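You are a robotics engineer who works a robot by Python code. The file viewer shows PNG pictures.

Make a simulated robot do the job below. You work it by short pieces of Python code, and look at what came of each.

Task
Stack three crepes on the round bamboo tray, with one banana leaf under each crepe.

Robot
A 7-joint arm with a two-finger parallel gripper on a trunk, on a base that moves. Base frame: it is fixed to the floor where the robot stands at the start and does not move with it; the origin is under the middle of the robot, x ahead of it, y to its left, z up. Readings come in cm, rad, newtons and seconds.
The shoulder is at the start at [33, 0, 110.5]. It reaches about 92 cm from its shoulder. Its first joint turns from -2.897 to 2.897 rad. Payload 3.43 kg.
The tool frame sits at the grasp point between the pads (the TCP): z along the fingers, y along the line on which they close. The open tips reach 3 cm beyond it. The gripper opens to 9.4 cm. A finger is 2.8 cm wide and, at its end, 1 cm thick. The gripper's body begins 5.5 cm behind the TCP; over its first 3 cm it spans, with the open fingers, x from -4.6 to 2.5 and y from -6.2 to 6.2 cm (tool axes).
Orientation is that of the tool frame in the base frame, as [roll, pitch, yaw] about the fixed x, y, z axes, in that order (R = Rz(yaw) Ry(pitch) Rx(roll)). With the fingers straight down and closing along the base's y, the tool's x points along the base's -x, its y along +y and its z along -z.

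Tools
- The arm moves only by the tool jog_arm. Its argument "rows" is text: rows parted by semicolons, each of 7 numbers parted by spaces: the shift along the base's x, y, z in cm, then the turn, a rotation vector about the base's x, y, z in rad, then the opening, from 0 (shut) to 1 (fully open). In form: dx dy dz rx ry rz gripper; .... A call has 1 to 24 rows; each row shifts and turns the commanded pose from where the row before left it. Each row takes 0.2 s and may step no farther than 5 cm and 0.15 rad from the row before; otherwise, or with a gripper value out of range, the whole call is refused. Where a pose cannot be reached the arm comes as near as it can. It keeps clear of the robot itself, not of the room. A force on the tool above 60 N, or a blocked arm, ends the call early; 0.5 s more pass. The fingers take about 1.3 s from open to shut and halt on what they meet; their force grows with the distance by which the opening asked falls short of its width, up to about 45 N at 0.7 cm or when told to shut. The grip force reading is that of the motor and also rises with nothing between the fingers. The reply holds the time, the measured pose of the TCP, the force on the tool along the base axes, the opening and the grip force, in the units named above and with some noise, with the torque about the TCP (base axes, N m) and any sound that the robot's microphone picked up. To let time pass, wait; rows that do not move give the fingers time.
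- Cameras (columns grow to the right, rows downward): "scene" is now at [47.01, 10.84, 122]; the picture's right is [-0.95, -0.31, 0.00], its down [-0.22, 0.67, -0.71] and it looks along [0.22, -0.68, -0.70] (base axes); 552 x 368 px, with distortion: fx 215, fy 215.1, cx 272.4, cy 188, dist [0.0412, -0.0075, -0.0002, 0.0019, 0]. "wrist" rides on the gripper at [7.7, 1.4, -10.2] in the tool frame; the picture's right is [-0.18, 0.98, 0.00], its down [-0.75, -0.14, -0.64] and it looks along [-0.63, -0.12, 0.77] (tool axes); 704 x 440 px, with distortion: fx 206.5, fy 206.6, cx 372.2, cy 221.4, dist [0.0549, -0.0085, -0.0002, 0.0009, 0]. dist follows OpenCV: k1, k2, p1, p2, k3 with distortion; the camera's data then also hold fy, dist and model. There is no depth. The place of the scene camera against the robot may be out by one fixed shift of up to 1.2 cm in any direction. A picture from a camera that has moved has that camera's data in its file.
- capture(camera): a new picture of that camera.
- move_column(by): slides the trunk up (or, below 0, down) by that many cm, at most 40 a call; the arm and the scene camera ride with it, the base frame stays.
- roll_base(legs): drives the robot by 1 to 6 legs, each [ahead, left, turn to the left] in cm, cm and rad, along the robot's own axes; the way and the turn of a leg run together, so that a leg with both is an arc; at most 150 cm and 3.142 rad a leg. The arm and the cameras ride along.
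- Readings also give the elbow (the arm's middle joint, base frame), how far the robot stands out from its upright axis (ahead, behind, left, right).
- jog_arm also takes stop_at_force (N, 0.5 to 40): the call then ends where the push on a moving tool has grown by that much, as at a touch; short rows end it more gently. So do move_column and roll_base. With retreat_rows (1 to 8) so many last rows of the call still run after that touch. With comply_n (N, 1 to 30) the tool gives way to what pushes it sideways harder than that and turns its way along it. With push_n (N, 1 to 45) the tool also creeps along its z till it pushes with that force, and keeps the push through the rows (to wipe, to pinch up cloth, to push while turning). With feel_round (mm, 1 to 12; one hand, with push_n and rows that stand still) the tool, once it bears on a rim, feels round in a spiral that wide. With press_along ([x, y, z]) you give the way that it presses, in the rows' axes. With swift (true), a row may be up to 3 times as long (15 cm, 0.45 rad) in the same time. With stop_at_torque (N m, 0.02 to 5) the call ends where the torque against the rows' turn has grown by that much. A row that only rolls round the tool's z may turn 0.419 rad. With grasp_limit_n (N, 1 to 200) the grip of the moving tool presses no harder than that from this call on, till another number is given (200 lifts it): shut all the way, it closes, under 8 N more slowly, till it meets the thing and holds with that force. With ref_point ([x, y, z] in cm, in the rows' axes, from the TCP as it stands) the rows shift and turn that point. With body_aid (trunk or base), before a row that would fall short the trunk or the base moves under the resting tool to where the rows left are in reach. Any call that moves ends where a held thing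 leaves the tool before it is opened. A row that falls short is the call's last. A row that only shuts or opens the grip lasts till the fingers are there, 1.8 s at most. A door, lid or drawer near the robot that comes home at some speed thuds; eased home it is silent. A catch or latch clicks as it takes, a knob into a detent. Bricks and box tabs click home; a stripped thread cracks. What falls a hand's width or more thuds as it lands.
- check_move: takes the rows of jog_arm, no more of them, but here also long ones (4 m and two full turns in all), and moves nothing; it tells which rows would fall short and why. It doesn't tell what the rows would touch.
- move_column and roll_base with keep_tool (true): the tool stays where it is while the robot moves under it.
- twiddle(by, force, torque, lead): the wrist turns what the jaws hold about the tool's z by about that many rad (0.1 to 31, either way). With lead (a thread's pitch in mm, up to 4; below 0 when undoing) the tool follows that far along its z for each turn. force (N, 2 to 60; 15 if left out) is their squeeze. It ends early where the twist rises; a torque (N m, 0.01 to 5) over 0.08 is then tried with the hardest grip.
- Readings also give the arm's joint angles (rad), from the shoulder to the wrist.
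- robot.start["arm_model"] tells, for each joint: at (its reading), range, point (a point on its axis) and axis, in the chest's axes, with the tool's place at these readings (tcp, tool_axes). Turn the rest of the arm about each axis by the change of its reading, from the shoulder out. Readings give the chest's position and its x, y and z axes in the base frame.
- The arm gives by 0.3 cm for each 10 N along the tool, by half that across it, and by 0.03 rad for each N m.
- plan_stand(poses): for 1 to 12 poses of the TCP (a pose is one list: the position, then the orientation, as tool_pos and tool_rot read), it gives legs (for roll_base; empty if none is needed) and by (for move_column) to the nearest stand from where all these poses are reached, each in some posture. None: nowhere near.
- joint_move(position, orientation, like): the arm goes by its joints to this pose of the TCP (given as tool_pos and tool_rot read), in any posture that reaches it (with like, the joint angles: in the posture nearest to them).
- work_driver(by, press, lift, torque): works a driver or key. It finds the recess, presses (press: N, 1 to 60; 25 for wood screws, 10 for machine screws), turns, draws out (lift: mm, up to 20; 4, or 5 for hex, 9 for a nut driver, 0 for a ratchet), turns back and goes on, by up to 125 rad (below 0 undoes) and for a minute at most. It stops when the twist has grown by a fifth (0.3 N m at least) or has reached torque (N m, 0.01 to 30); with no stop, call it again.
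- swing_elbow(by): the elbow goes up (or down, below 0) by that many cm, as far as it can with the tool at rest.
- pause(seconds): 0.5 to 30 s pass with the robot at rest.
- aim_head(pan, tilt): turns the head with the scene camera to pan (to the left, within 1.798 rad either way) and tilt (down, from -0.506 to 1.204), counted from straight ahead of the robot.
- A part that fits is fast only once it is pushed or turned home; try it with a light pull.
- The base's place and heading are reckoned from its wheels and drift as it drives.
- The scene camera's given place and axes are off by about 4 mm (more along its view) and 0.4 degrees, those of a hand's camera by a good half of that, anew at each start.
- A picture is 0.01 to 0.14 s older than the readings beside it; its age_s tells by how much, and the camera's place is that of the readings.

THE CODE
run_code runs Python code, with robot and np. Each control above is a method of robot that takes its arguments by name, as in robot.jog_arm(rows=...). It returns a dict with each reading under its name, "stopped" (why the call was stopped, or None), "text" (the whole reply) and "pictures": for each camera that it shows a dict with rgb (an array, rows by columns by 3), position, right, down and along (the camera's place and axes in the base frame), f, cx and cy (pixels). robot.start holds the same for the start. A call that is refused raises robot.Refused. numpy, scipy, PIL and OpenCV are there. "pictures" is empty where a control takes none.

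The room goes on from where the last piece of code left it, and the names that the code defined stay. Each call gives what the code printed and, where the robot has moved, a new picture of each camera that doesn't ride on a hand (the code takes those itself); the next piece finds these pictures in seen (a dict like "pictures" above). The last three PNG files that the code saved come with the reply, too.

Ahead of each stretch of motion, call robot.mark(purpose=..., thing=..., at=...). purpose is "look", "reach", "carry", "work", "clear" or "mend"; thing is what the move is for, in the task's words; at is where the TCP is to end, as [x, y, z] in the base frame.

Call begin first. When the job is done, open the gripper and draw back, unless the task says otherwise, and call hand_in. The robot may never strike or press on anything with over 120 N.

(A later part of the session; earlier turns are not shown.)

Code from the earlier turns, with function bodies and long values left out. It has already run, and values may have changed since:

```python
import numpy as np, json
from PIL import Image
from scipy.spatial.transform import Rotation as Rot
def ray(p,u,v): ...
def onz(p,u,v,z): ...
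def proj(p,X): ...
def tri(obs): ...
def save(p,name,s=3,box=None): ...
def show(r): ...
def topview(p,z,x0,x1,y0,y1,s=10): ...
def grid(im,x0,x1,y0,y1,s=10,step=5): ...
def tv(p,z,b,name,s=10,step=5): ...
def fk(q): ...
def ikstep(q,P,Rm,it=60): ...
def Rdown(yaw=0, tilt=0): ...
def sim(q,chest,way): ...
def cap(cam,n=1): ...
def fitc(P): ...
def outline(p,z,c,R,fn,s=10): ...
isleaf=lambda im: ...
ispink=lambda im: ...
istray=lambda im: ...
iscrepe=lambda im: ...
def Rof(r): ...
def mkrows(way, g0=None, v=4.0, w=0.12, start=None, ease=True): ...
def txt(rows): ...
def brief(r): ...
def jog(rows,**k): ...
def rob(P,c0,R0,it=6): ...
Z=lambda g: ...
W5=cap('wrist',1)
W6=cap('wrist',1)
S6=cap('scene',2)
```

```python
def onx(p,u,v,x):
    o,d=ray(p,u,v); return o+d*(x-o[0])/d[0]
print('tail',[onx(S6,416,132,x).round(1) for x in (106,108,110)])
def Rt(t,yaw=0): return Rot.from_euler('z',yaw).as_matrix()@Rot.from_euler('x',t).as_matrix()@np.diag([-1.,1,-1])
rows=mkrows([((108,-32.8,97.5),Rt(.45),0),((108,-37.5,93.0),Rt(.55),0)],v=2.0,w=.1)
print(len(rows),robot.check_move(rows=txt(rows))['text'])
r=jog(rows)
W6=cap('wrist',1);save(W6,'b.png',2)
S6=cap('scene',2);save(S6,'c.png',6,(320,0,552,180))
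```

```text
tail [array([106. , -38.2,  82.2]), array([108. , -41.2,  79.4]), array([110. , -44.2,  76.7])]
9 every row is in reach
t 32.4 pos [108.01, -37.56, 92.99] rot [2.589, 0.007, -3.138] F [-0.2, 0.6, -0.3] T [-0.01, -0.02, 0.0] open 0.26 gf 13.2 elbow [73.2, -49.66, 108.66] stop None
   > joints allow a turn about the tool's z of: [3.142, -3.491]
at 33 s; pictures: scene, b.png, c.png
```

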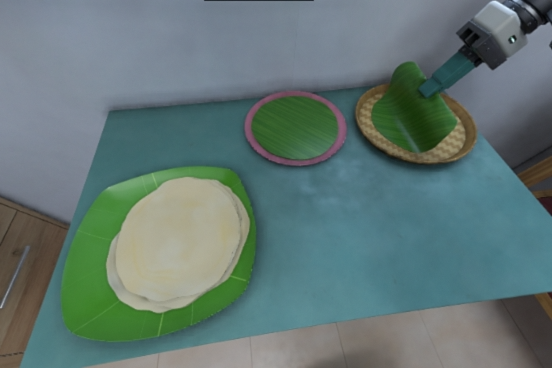

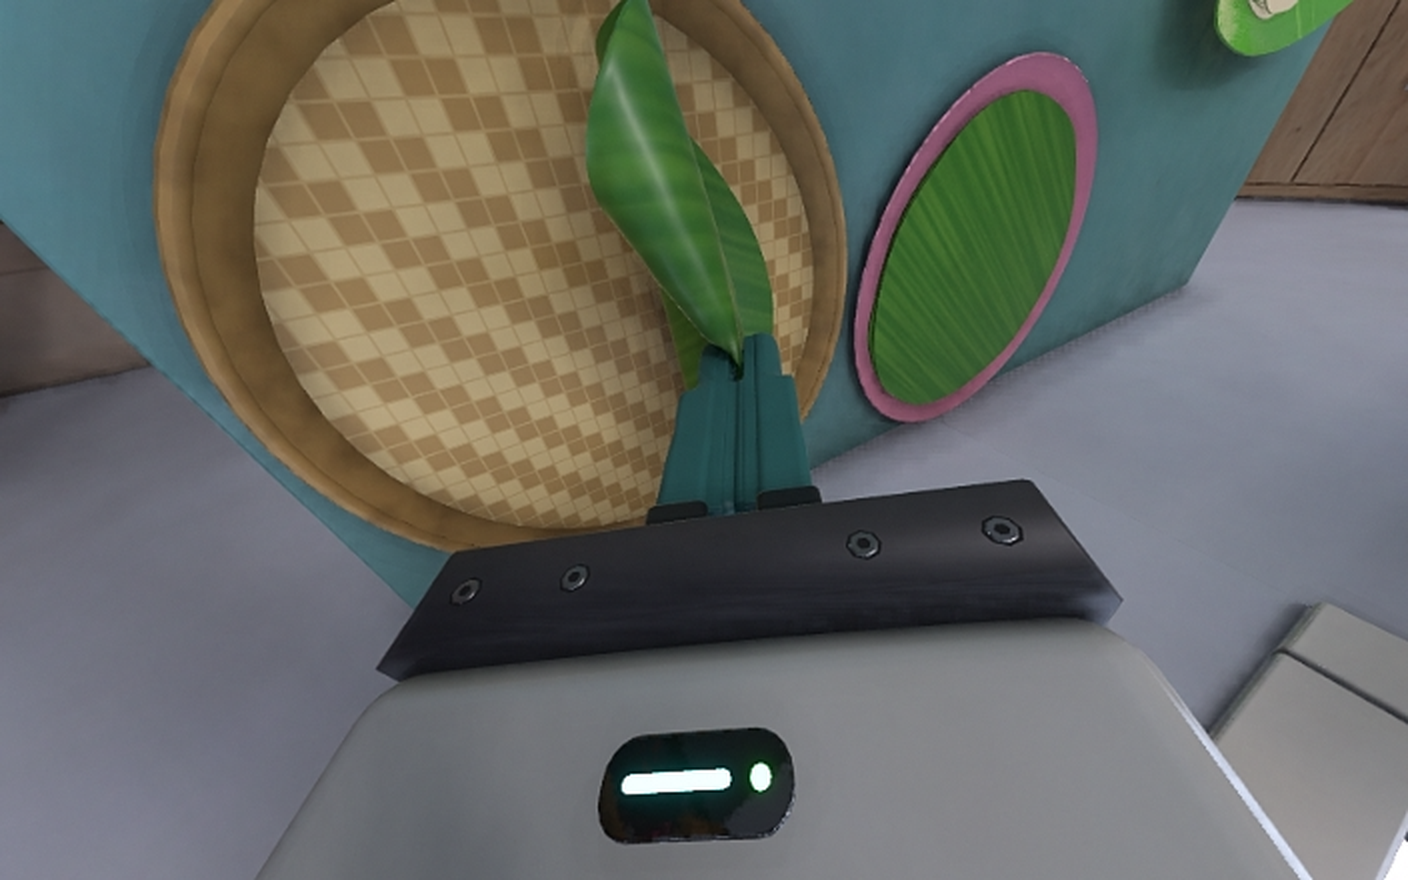

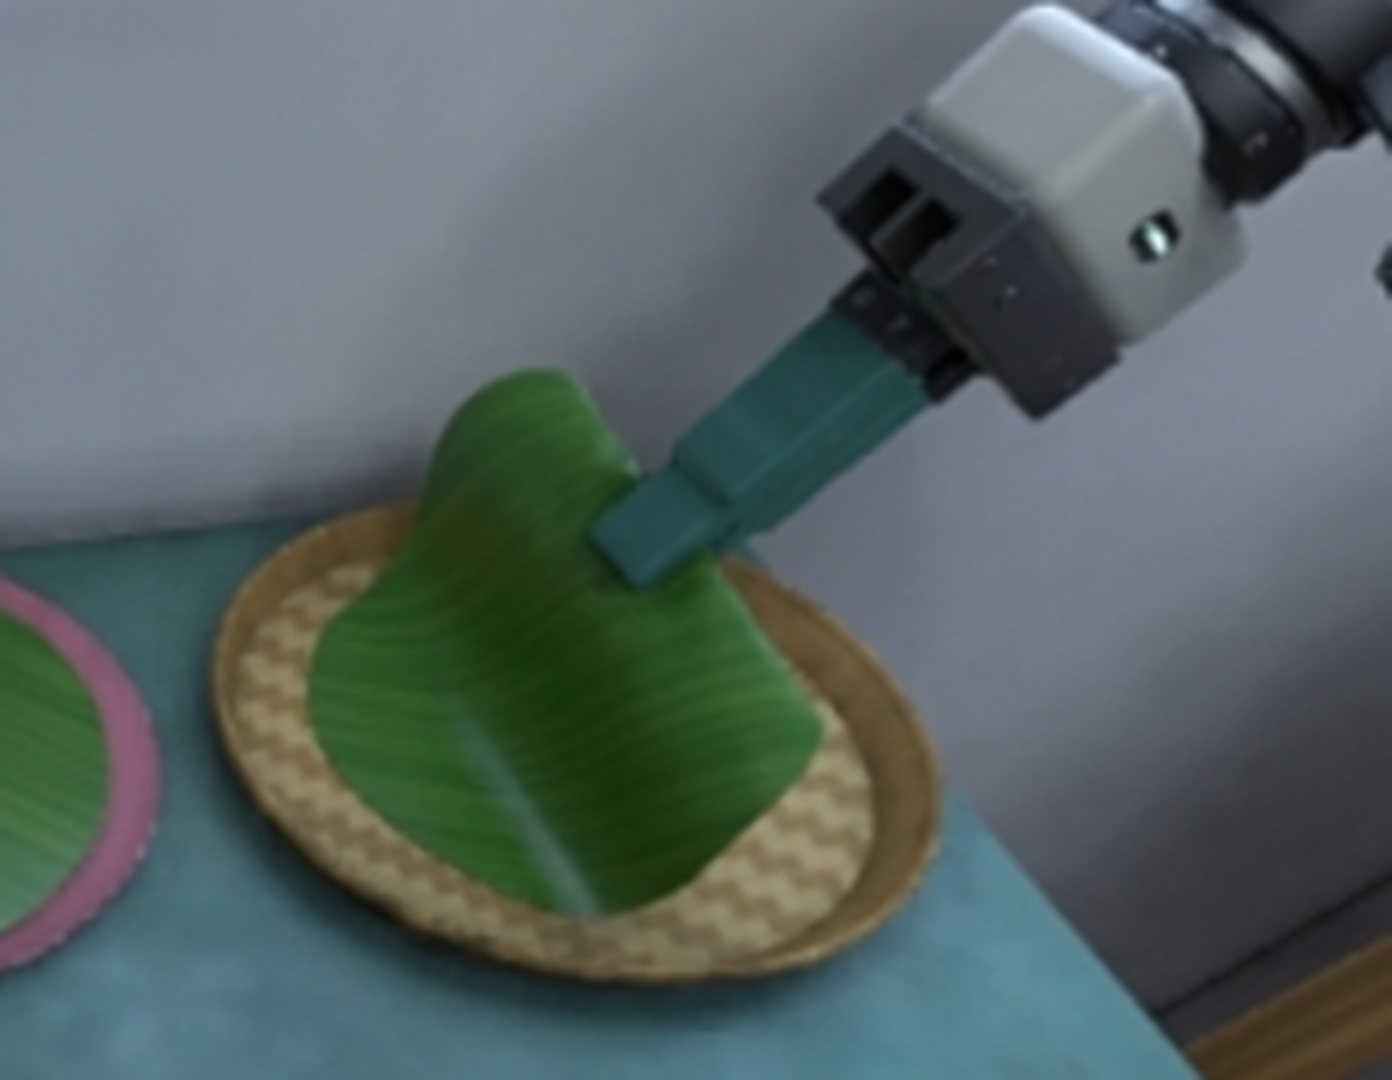

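```python
print([onz(S6,320+u/6,v/6,82.4).round(1) for u,v in [(310,690),(350,790),(450,865),(570,915),(325,630)]])
print([onz(W6,u/2,v/2,82.4).round(1) for u,v in [(773,300),(745,210),(700,145)]])
r=jog(mkrows([((108.4,-41.5,89.5),Rt(.55),0),((108.6,-42.3,86.6),Rt(.35),0)],v=1.5,w=.08))
W6=cap('wrist',1);save(W6,'b.png',2)
S6=cap('scene',2);save(S6,'c.png',6,(320,0,552,180))
BT=(92,124,-54,-22)
Image.fromarray(np.hstack([grid(topview(p_,82.5,*BT,22),*BT,22,2) for p_ in (W6,S6)])).save('a.png')
```

```text
[array([113.9, -31.3,  82.4]), array([108.4, -30.2,  82.4]), array([104. , -32. ,  82.4]), array([100.8, -34.9,  82.4]), array([117. , -33.5,  82.4])]
[array([109.6, -29.2,  82.4]), array([104.8, -30.1,  82.4]), array([101.9, -31.8,  82.4])]
t 34.7 pos [108.6, -42.24, 86.67] rot [2.793, -0.008, 3.141] F [-0.6, 0.0, 0.5] T [0.04, -0.01, 0.0] open 0.26 gf 13.3 elbow [74.19, -49.45, 107.11] stop None
   > joints allow a turn about the tool's z of: [3.316, -3.316]
at 35 s; pictures: scene, b.png, c.png, a.png
```

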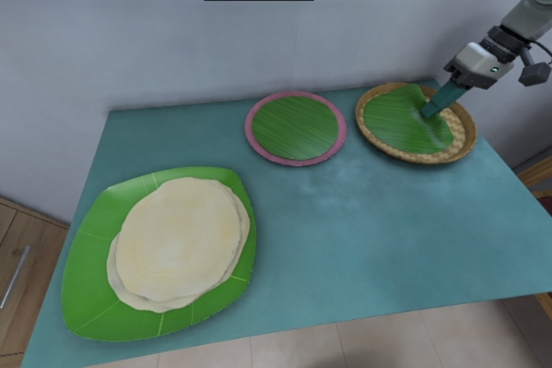

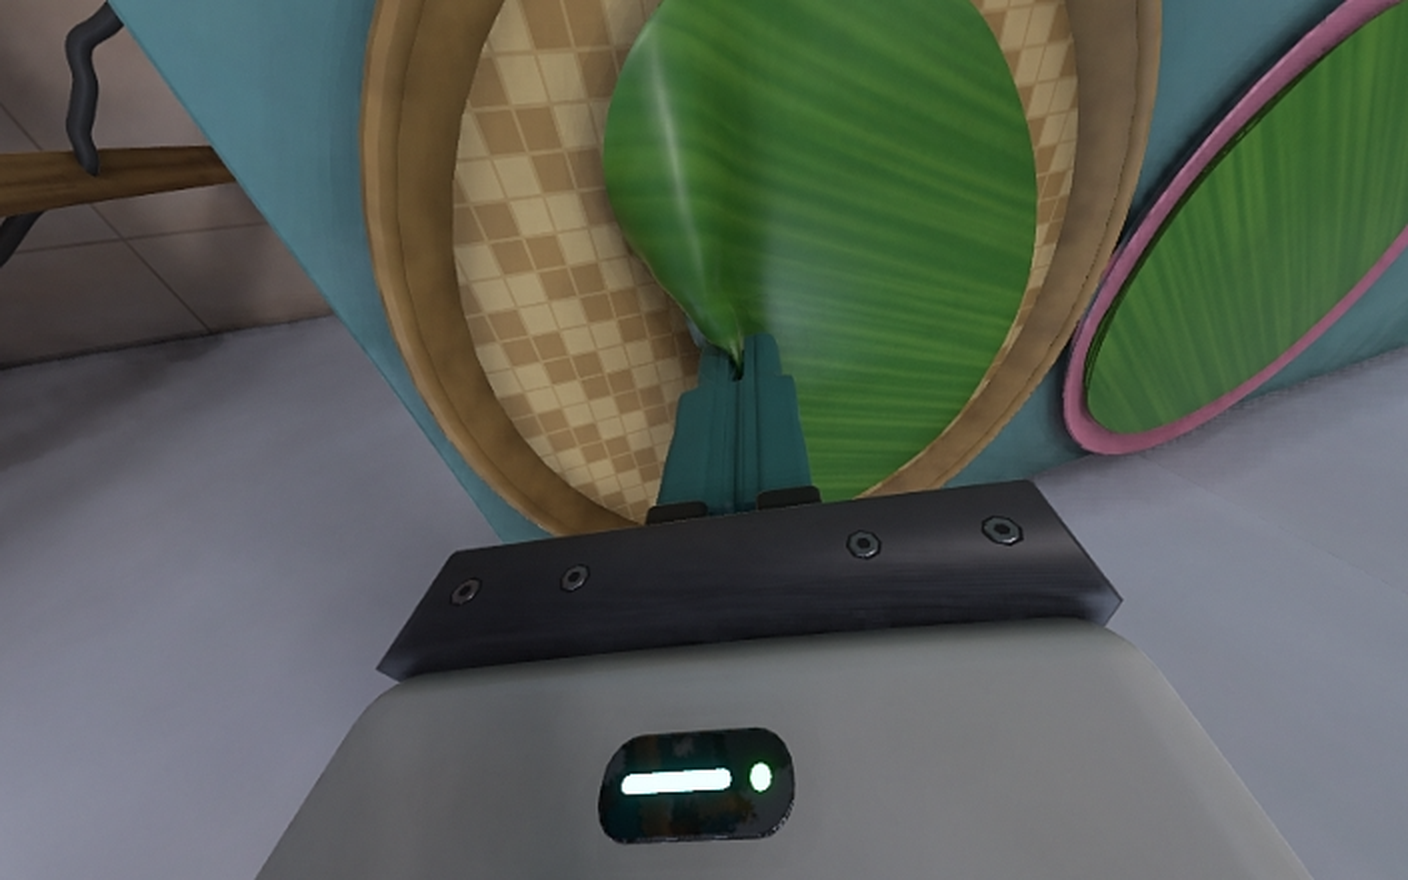

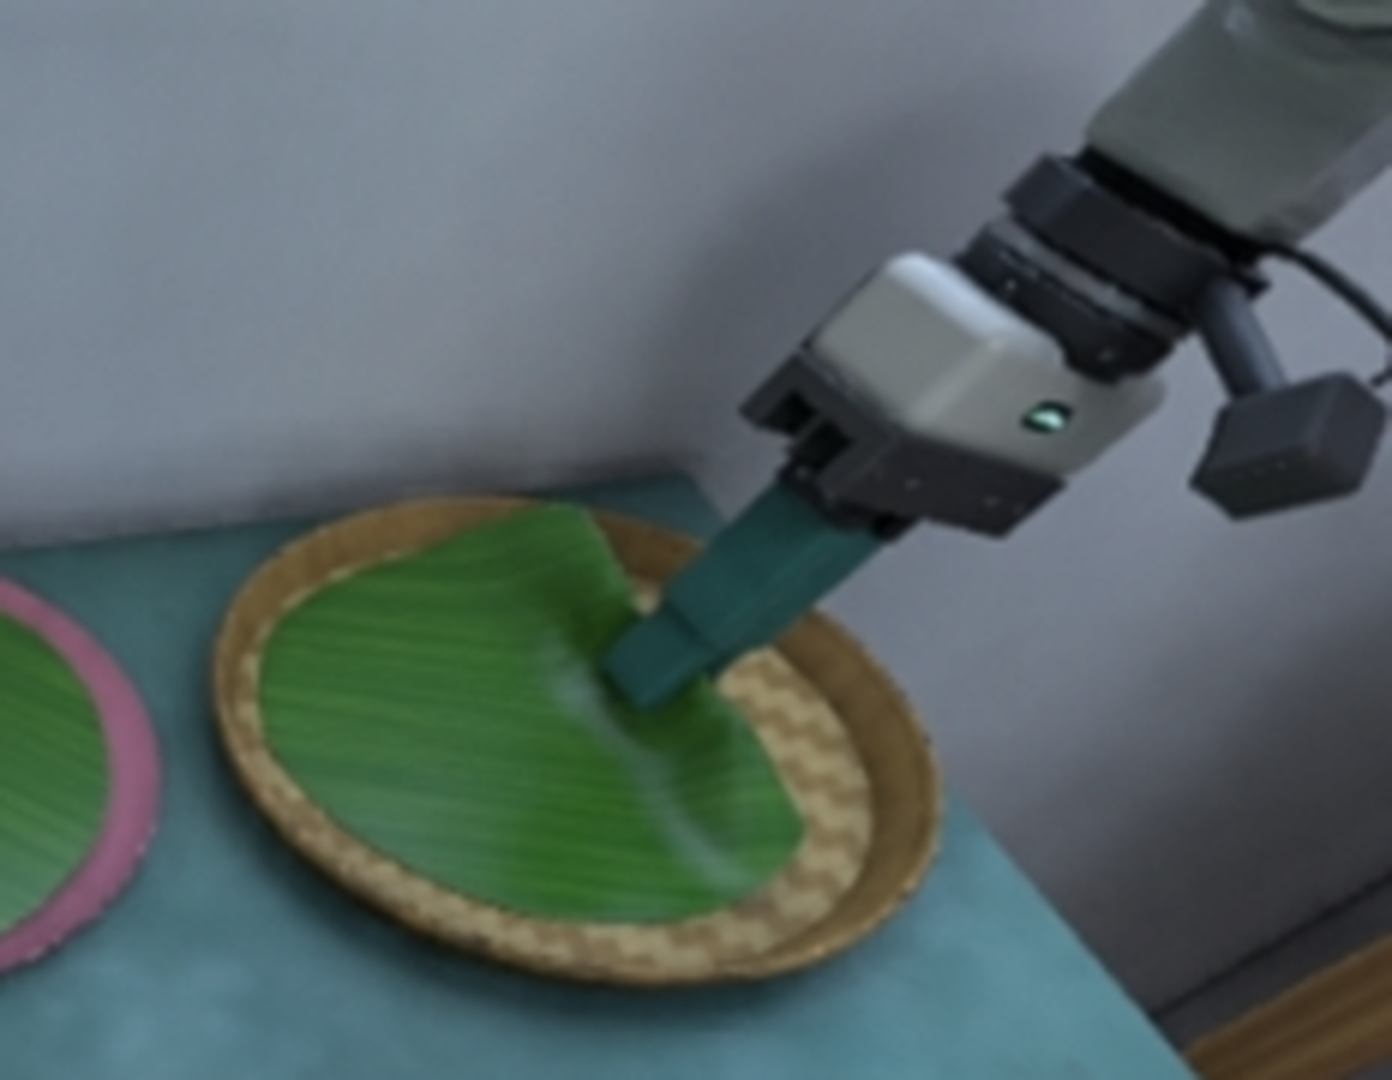

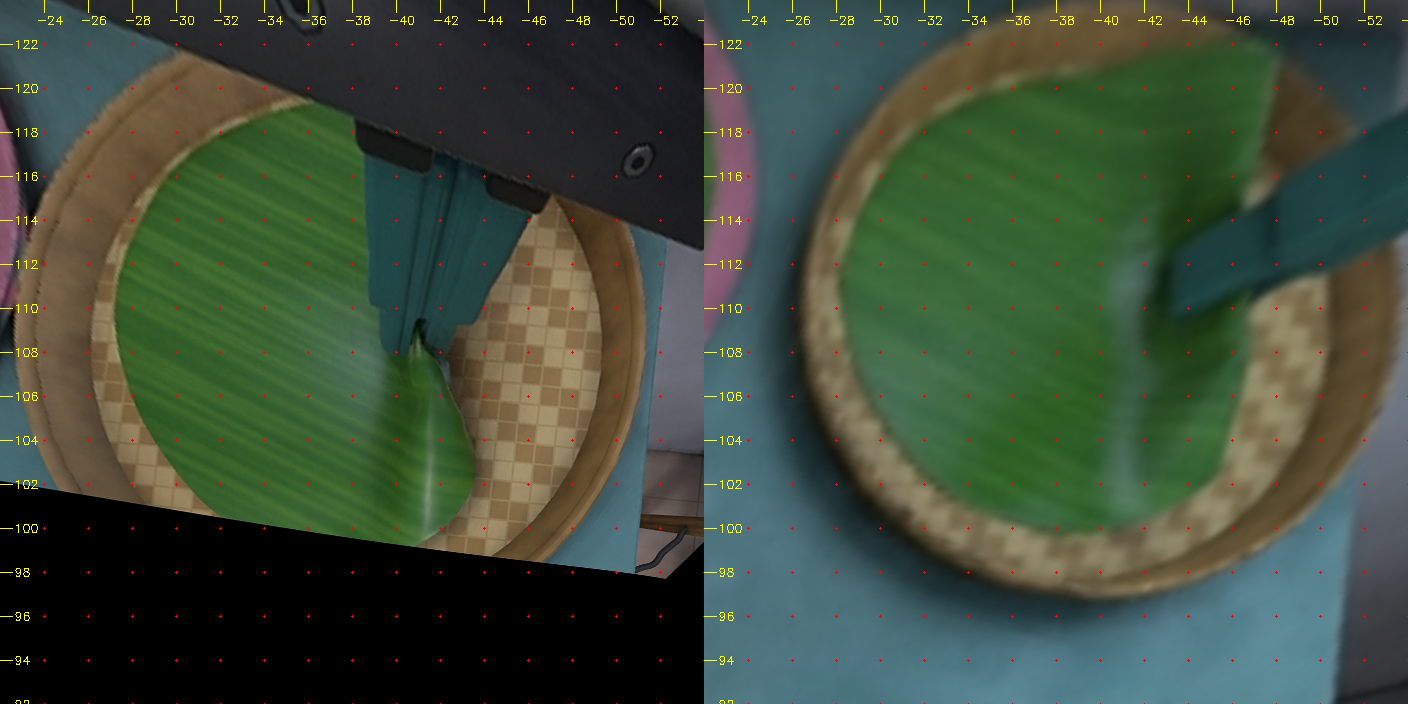

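```python
r=jog(mkrows([((107.7,-42.0,86.3),Rt(.12),0)],v=1.0,w=.08))
robot.mark(purpose='clear',thing='banana leaf',at=[107.7,-43.8,91])
rows=[np.r_[0,-.3,0,0,0,0,g] for g in (.15,.3,.45,.55,.55,.55)]+[np.r_[0,0,.3,0,0,0,.55],np.r_[0,0,1.2,-.03,0,0,.55],np.r_[0,0,2,-.05,0,0,.55],np.r_[0,0,1.5,-.04,0,0,.55]]
r=jog(rows)
W6=cap('wrist',1);save(W6,'b.png',2)
S6=cap('scene',2);save(S6,'c.png',6,(320,0,552,180))
Image.fromarray(np.hstack([grid(topview(p_,82.5,*BT,22),*BT,22,2) for p_ in (W6,S6)])).save('a.png')
```

```text
t 36.1 pos [107.76, -41.9, 86.44] rot [3.018, 0.007, 3.14] F [0.4, 0.5, 2.3] T [0.03, -0.02, -0.02] open 0.3 gf 13.0 elbow [73.7, -49.73, 108.86] stop None
   > joints allow a turn about the tool's z of: [2.793, -3.316]
t 38.5 pos [107.79, -43.72, 91.42] rot [3.136, 0.004, 3.139] F [0.4, -0.8, -0.1] T [0.03, 0.0, 0.0] open 5.18 gf 0.1 elbow [73.76, -49.66, 112.75] stop None
   > joints allow a turn about the tool's z of: [2.443, -3.316]
at 39 s; pictures: scene, b.png, c.png, a.png
```

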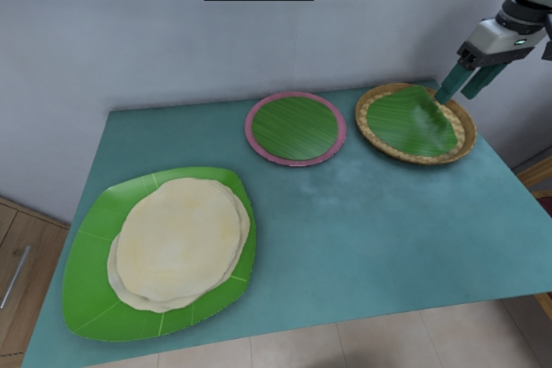

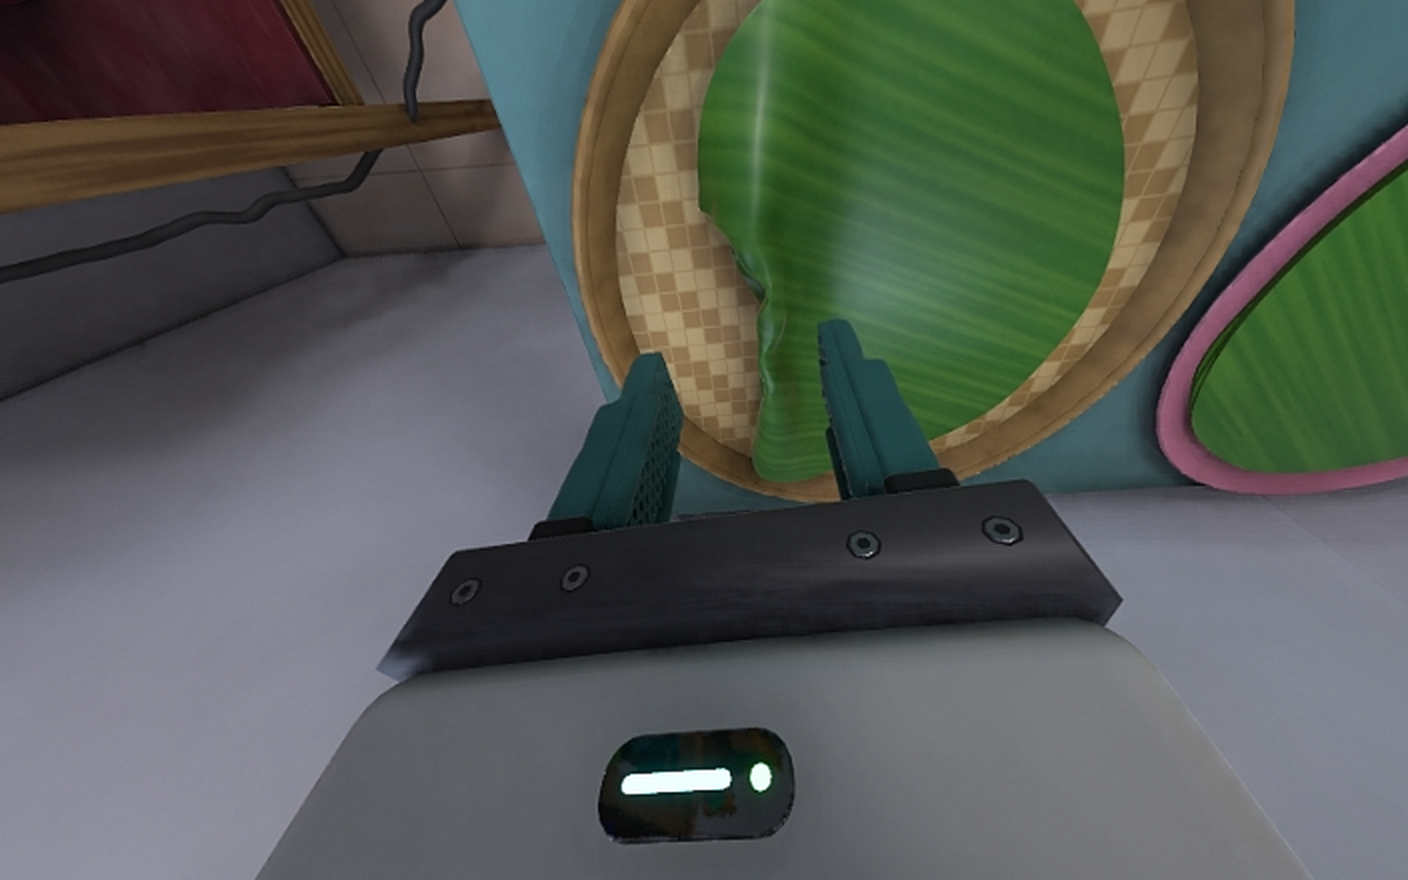

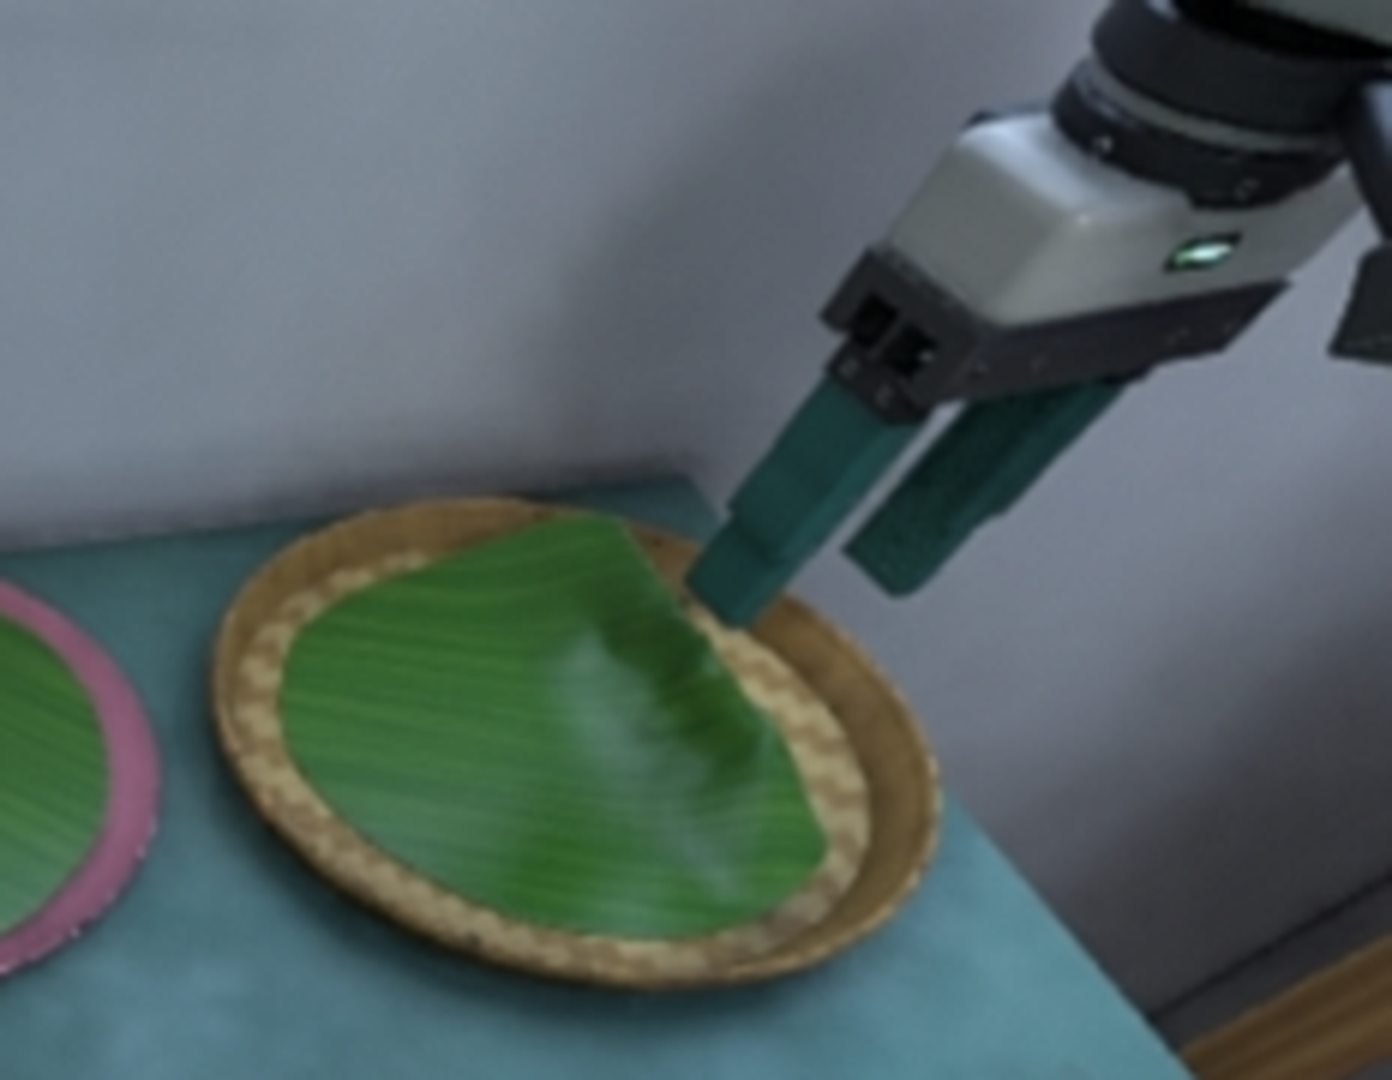

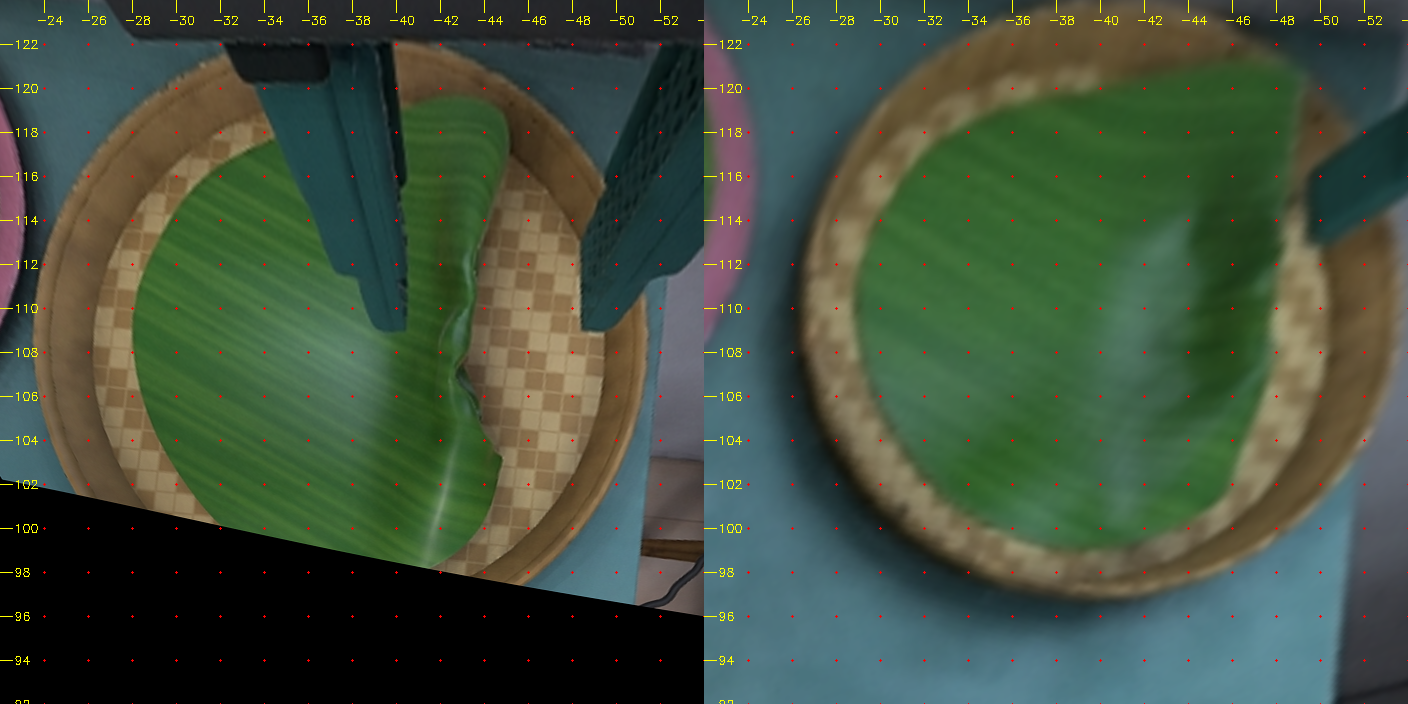

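```python
W7=cap('wrist',4);S7=cap('scene',4)
im=W7['rgb'].astype(float);im=(255*(im/255)**.7).astype('u1');save(dict(rgb=im),'a.png',6,(300,0,480,250))
save(S7,'b.png',12,(385,70,485,170))
print(tri([(W7,705/2,210/2),(S7,320+825/6,850/6)]))
print(tri([(W7,760/2,470/2),(S7,320+615/6,520/6)]))
print(tri([(W7,765/2,295/2),(S7,320+755/6,715/6)]))
```

```text
(array([102.2017787 , -44.89805319,  82.80509348]), [array([ -7.9, -14.8]), array([-4.1, -3.5])])
(array([116.13273154, -44.38182629,  85.53309503]), [array([1.1, 4.9]), array([0.1, 2.4])])
(array([105.5845035 , -42.70651702,  86.05592881]), [array([-1.2, -2.9]), array([-0.6, -0.8])])
at 39 s; pictures: a.png, b.png
```

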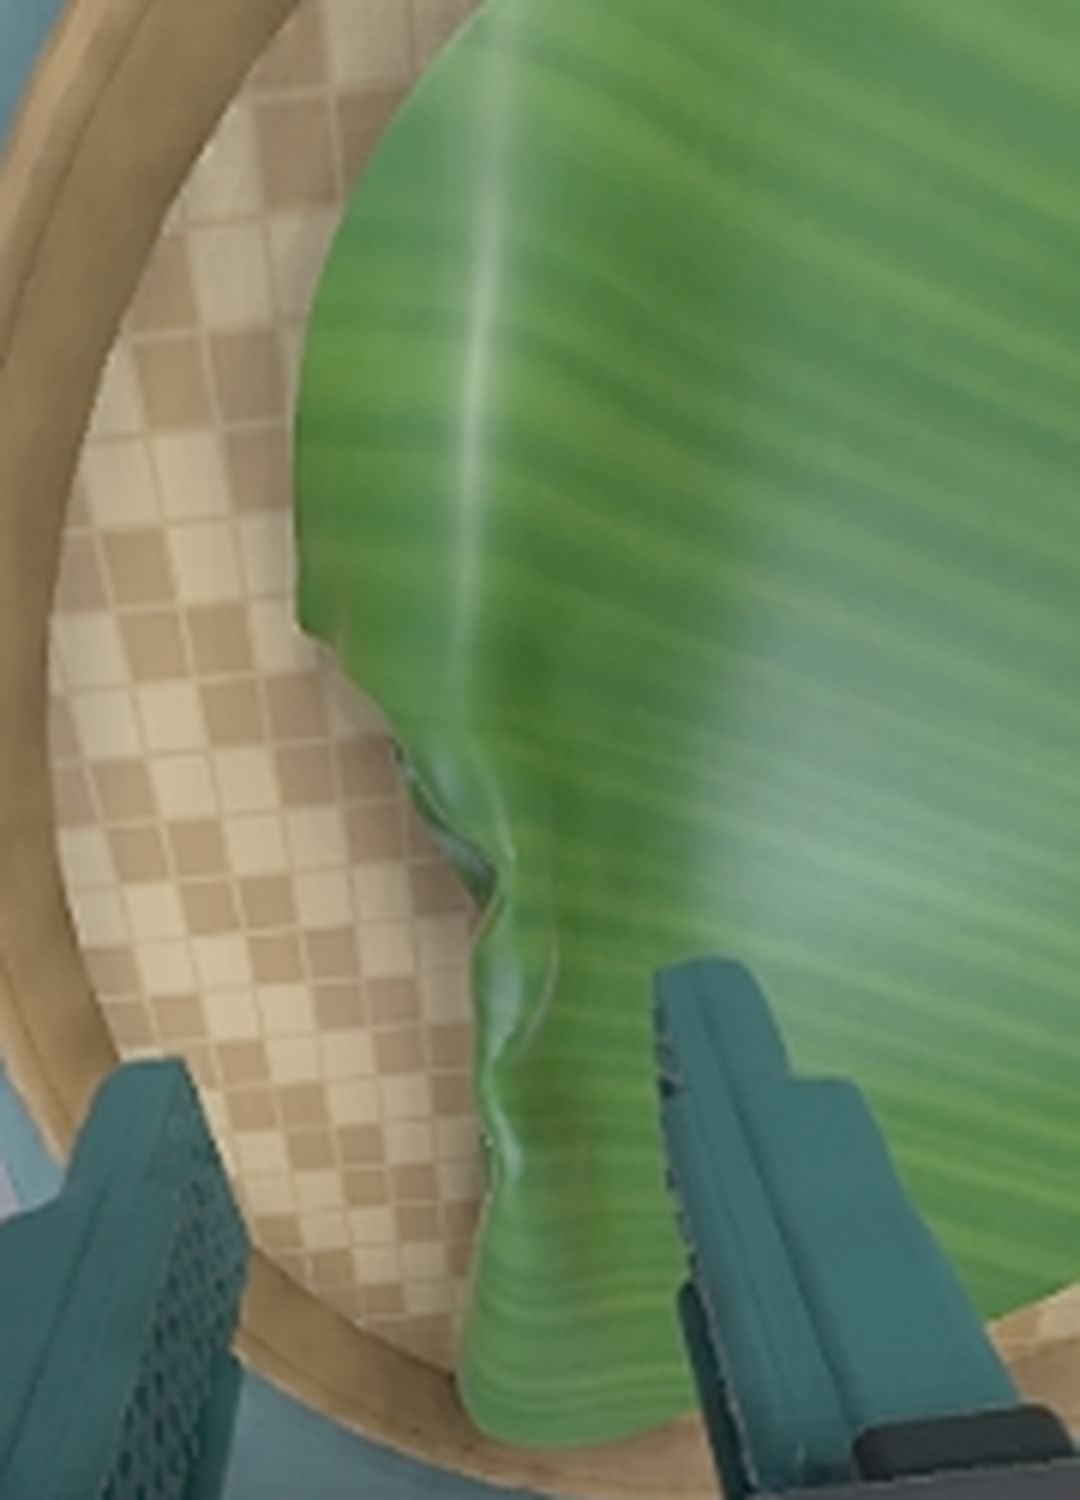

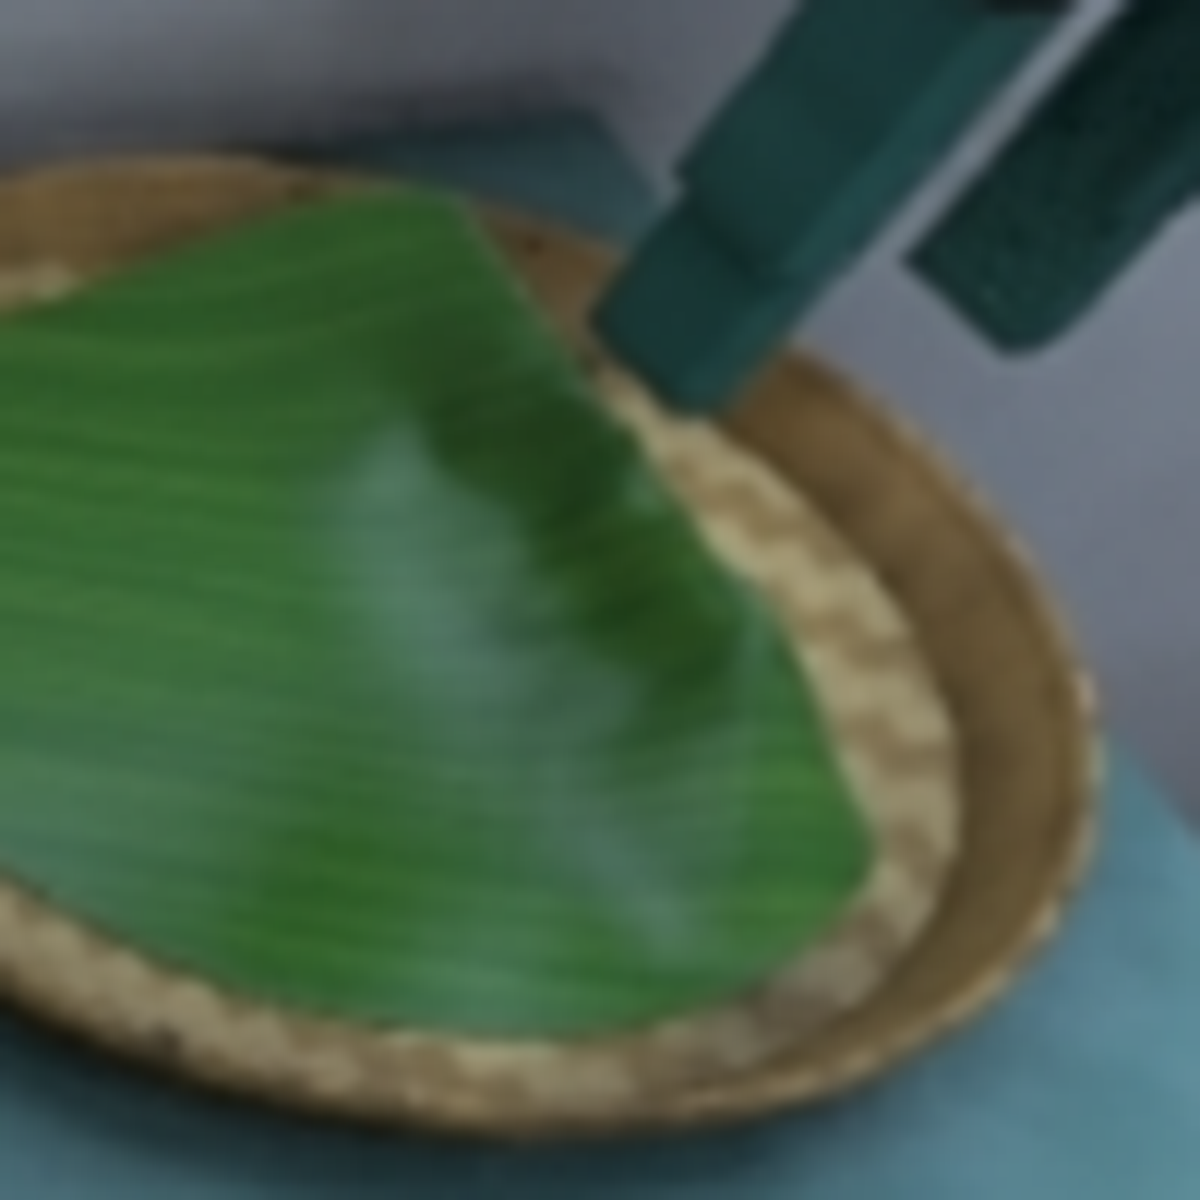

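```python
r=robot.pause(seconds=2);brief(r)
W8=cap('wrist',4)
d=np.abs(W8['rgb'].astype(int)-W7['rgb']).sum(2);print(d.mean(),d[0:250,340:420].max())
im=W8['rgb'].astype(float);im=(255*(im/255)**.7).astype('u1');save(dict(rgb=im),'a.png',12,(335,85,425,200))
```

```text
t 40.5 pos [107.8, -43.75, 91.4] rot [3.135, 0.003, 3.139] F [0.3, 0.4, -0.4] T [0.0, -0.02, 0.02] open 5.18 gf 0.0 elbow [73.76, -49.66, 112.75] stop None
   > mean force: [0.12, 0.27, -0.03]
6.146138946280992 138
at 41 s; pictures: scene, a.png
```

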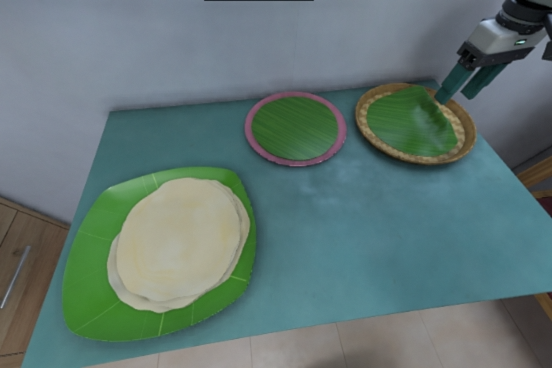

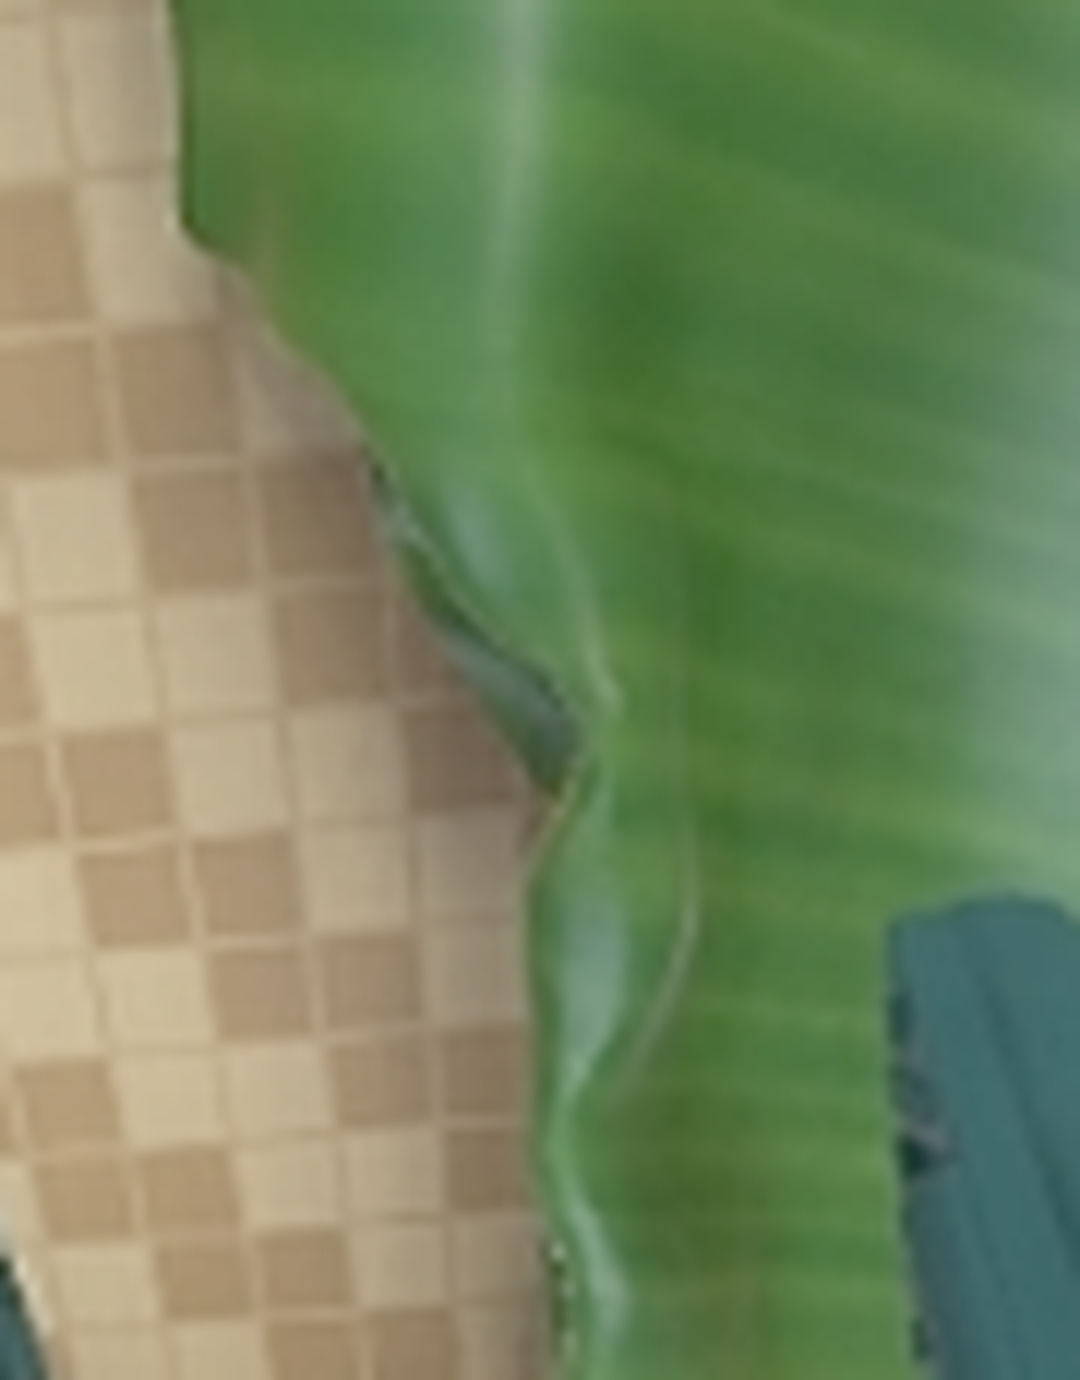

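```python
robot.mark(purpose='mend',thing='banana leaf',at=[108.5,-49,90.5])
rows=mkrows([((108.5,-49,90.5),Rt(.75),.45)],v=2,w=.13)
print(robot.check_move(rows=txt(rows))['text'])
r=jog(rows)
W9=cap('wrist',4)
def gam(p,g=.7): return dict(rgb=(255*(p['rgb']/255.)**g).astype('u1'))
save(gam(W9),'a.png',5,(240,0,520,260))
```

```text
every row is in reach
t 42.5 pos [108.44, -49.03, 90.36] rot [2.393, 0.005, 3.141] F [0.3, 0.9, 0.7] T [-0.02, 0.0, 0.0] open 4.46 gf 0.1 elbow [77.52, -47.78, 106.74] stop None
   > joints allow a turn about the tool's z of: [3.316, -2.967]
at 43 s; pictures: scene, a.png
```

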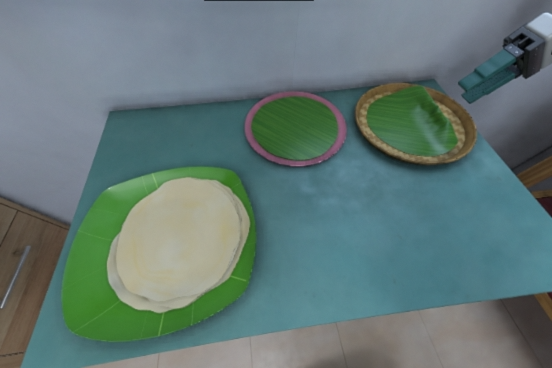

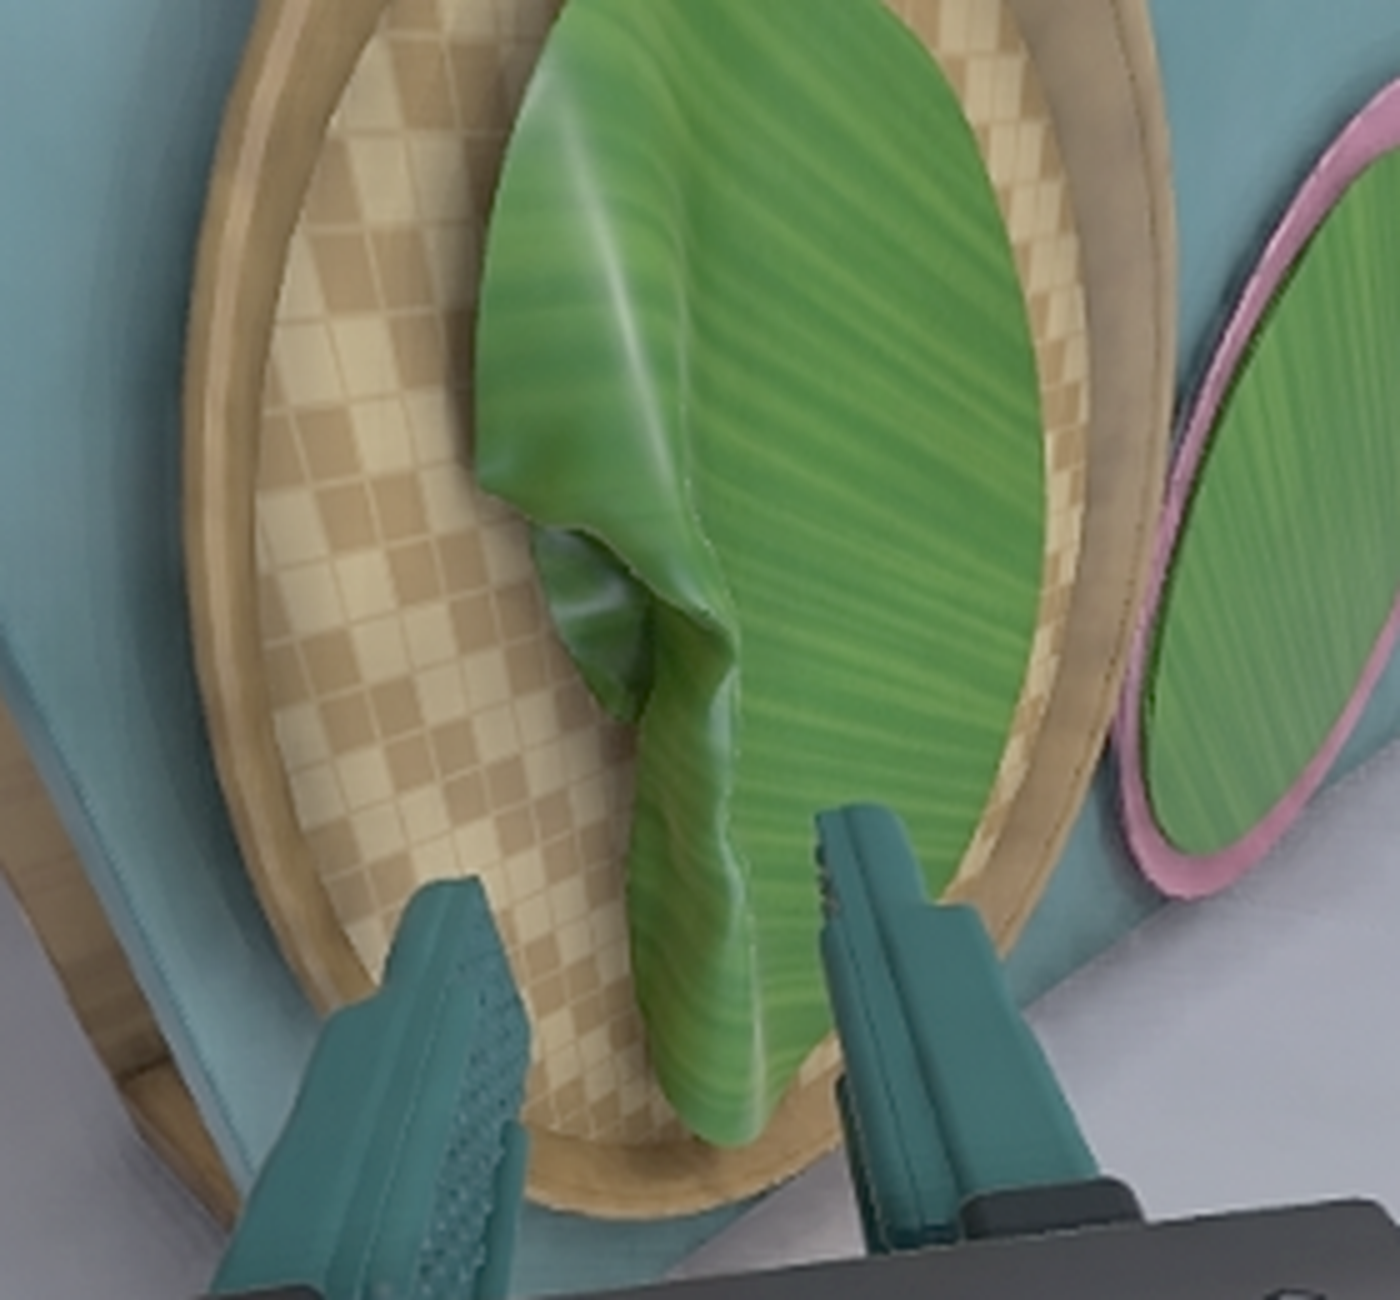

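```python
print('A',tri([(W8,350.4,103.75),(W9,336,97.4)]))
print('B',tri([(W8,385.8,145),(W9,387,128)]))
print('D',tri([(W8,386,240),(W9,387,229)]))
print('E',tri([(W8,335+375/12,85+470/12),(W9,240+530/5,525/5)]))
print('flap',[onz(W9,240+u/5,v/5,82.45).round(1) for u,v in [(535,560),(560,640),(600,700),(635,725),(630,880),(650,1050)]])
S9=cap('scene',3)
b=(96,121,-51,-33)
Image.fromarray(np.hstack([grid(topview(p_,82.45,*b,40),*b,40,1) for p_ in (W8,W9)])).save('a.png')
# floor height from the weave
for z in (82.0,82.2,82.4,82.6,82.8):
    bb=(104,112,-48.5,-45)
    a_=topview(W8,z,*bb,20).astype(float).mean(2);b_=topview(W9,z,*bb,20).astype(float).mean(2)
    print(z,np.corrcoef(a_[80:].ravel(),b_[80:].ravel())[0,1])
```

```text
A (array([103.20445815, -44.701412  ,  82.9279612 ]), [array([0.2, 1. ]), array([-0.3, -1. ])])
B (array([105.91936352, -42.40673796,  85.71383279]), [array([0.1, 1.4]), array([-0.4, -1.2])])
D (array([116.58485418, -43.91059609,  85.22018698]), [array([0. , 0.1]), array([-0.1, -0.1])])
E (array([104.41939716, -43.794771  ,  82.86427544]), [array([-1.3, -5.4]), array([2.2, 5.3])])
flap [array([104.6, -43.7,  82.4]), array([105.9, -43.5,  82.4]), array([107.2, -42.9,  82.4]), array([108. , -42.2,  82.4]), array([110.9, -43.2,  82.4]), array([115.2, -43.7,  82.4])]
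82.0 0.5168948270229342
82.2 0.6940880470834527
82.4 0.8850974826062196
82.6 0.8925950513003112
82.8 0.7545541809207843
at 43 s; pictures: a.png
```

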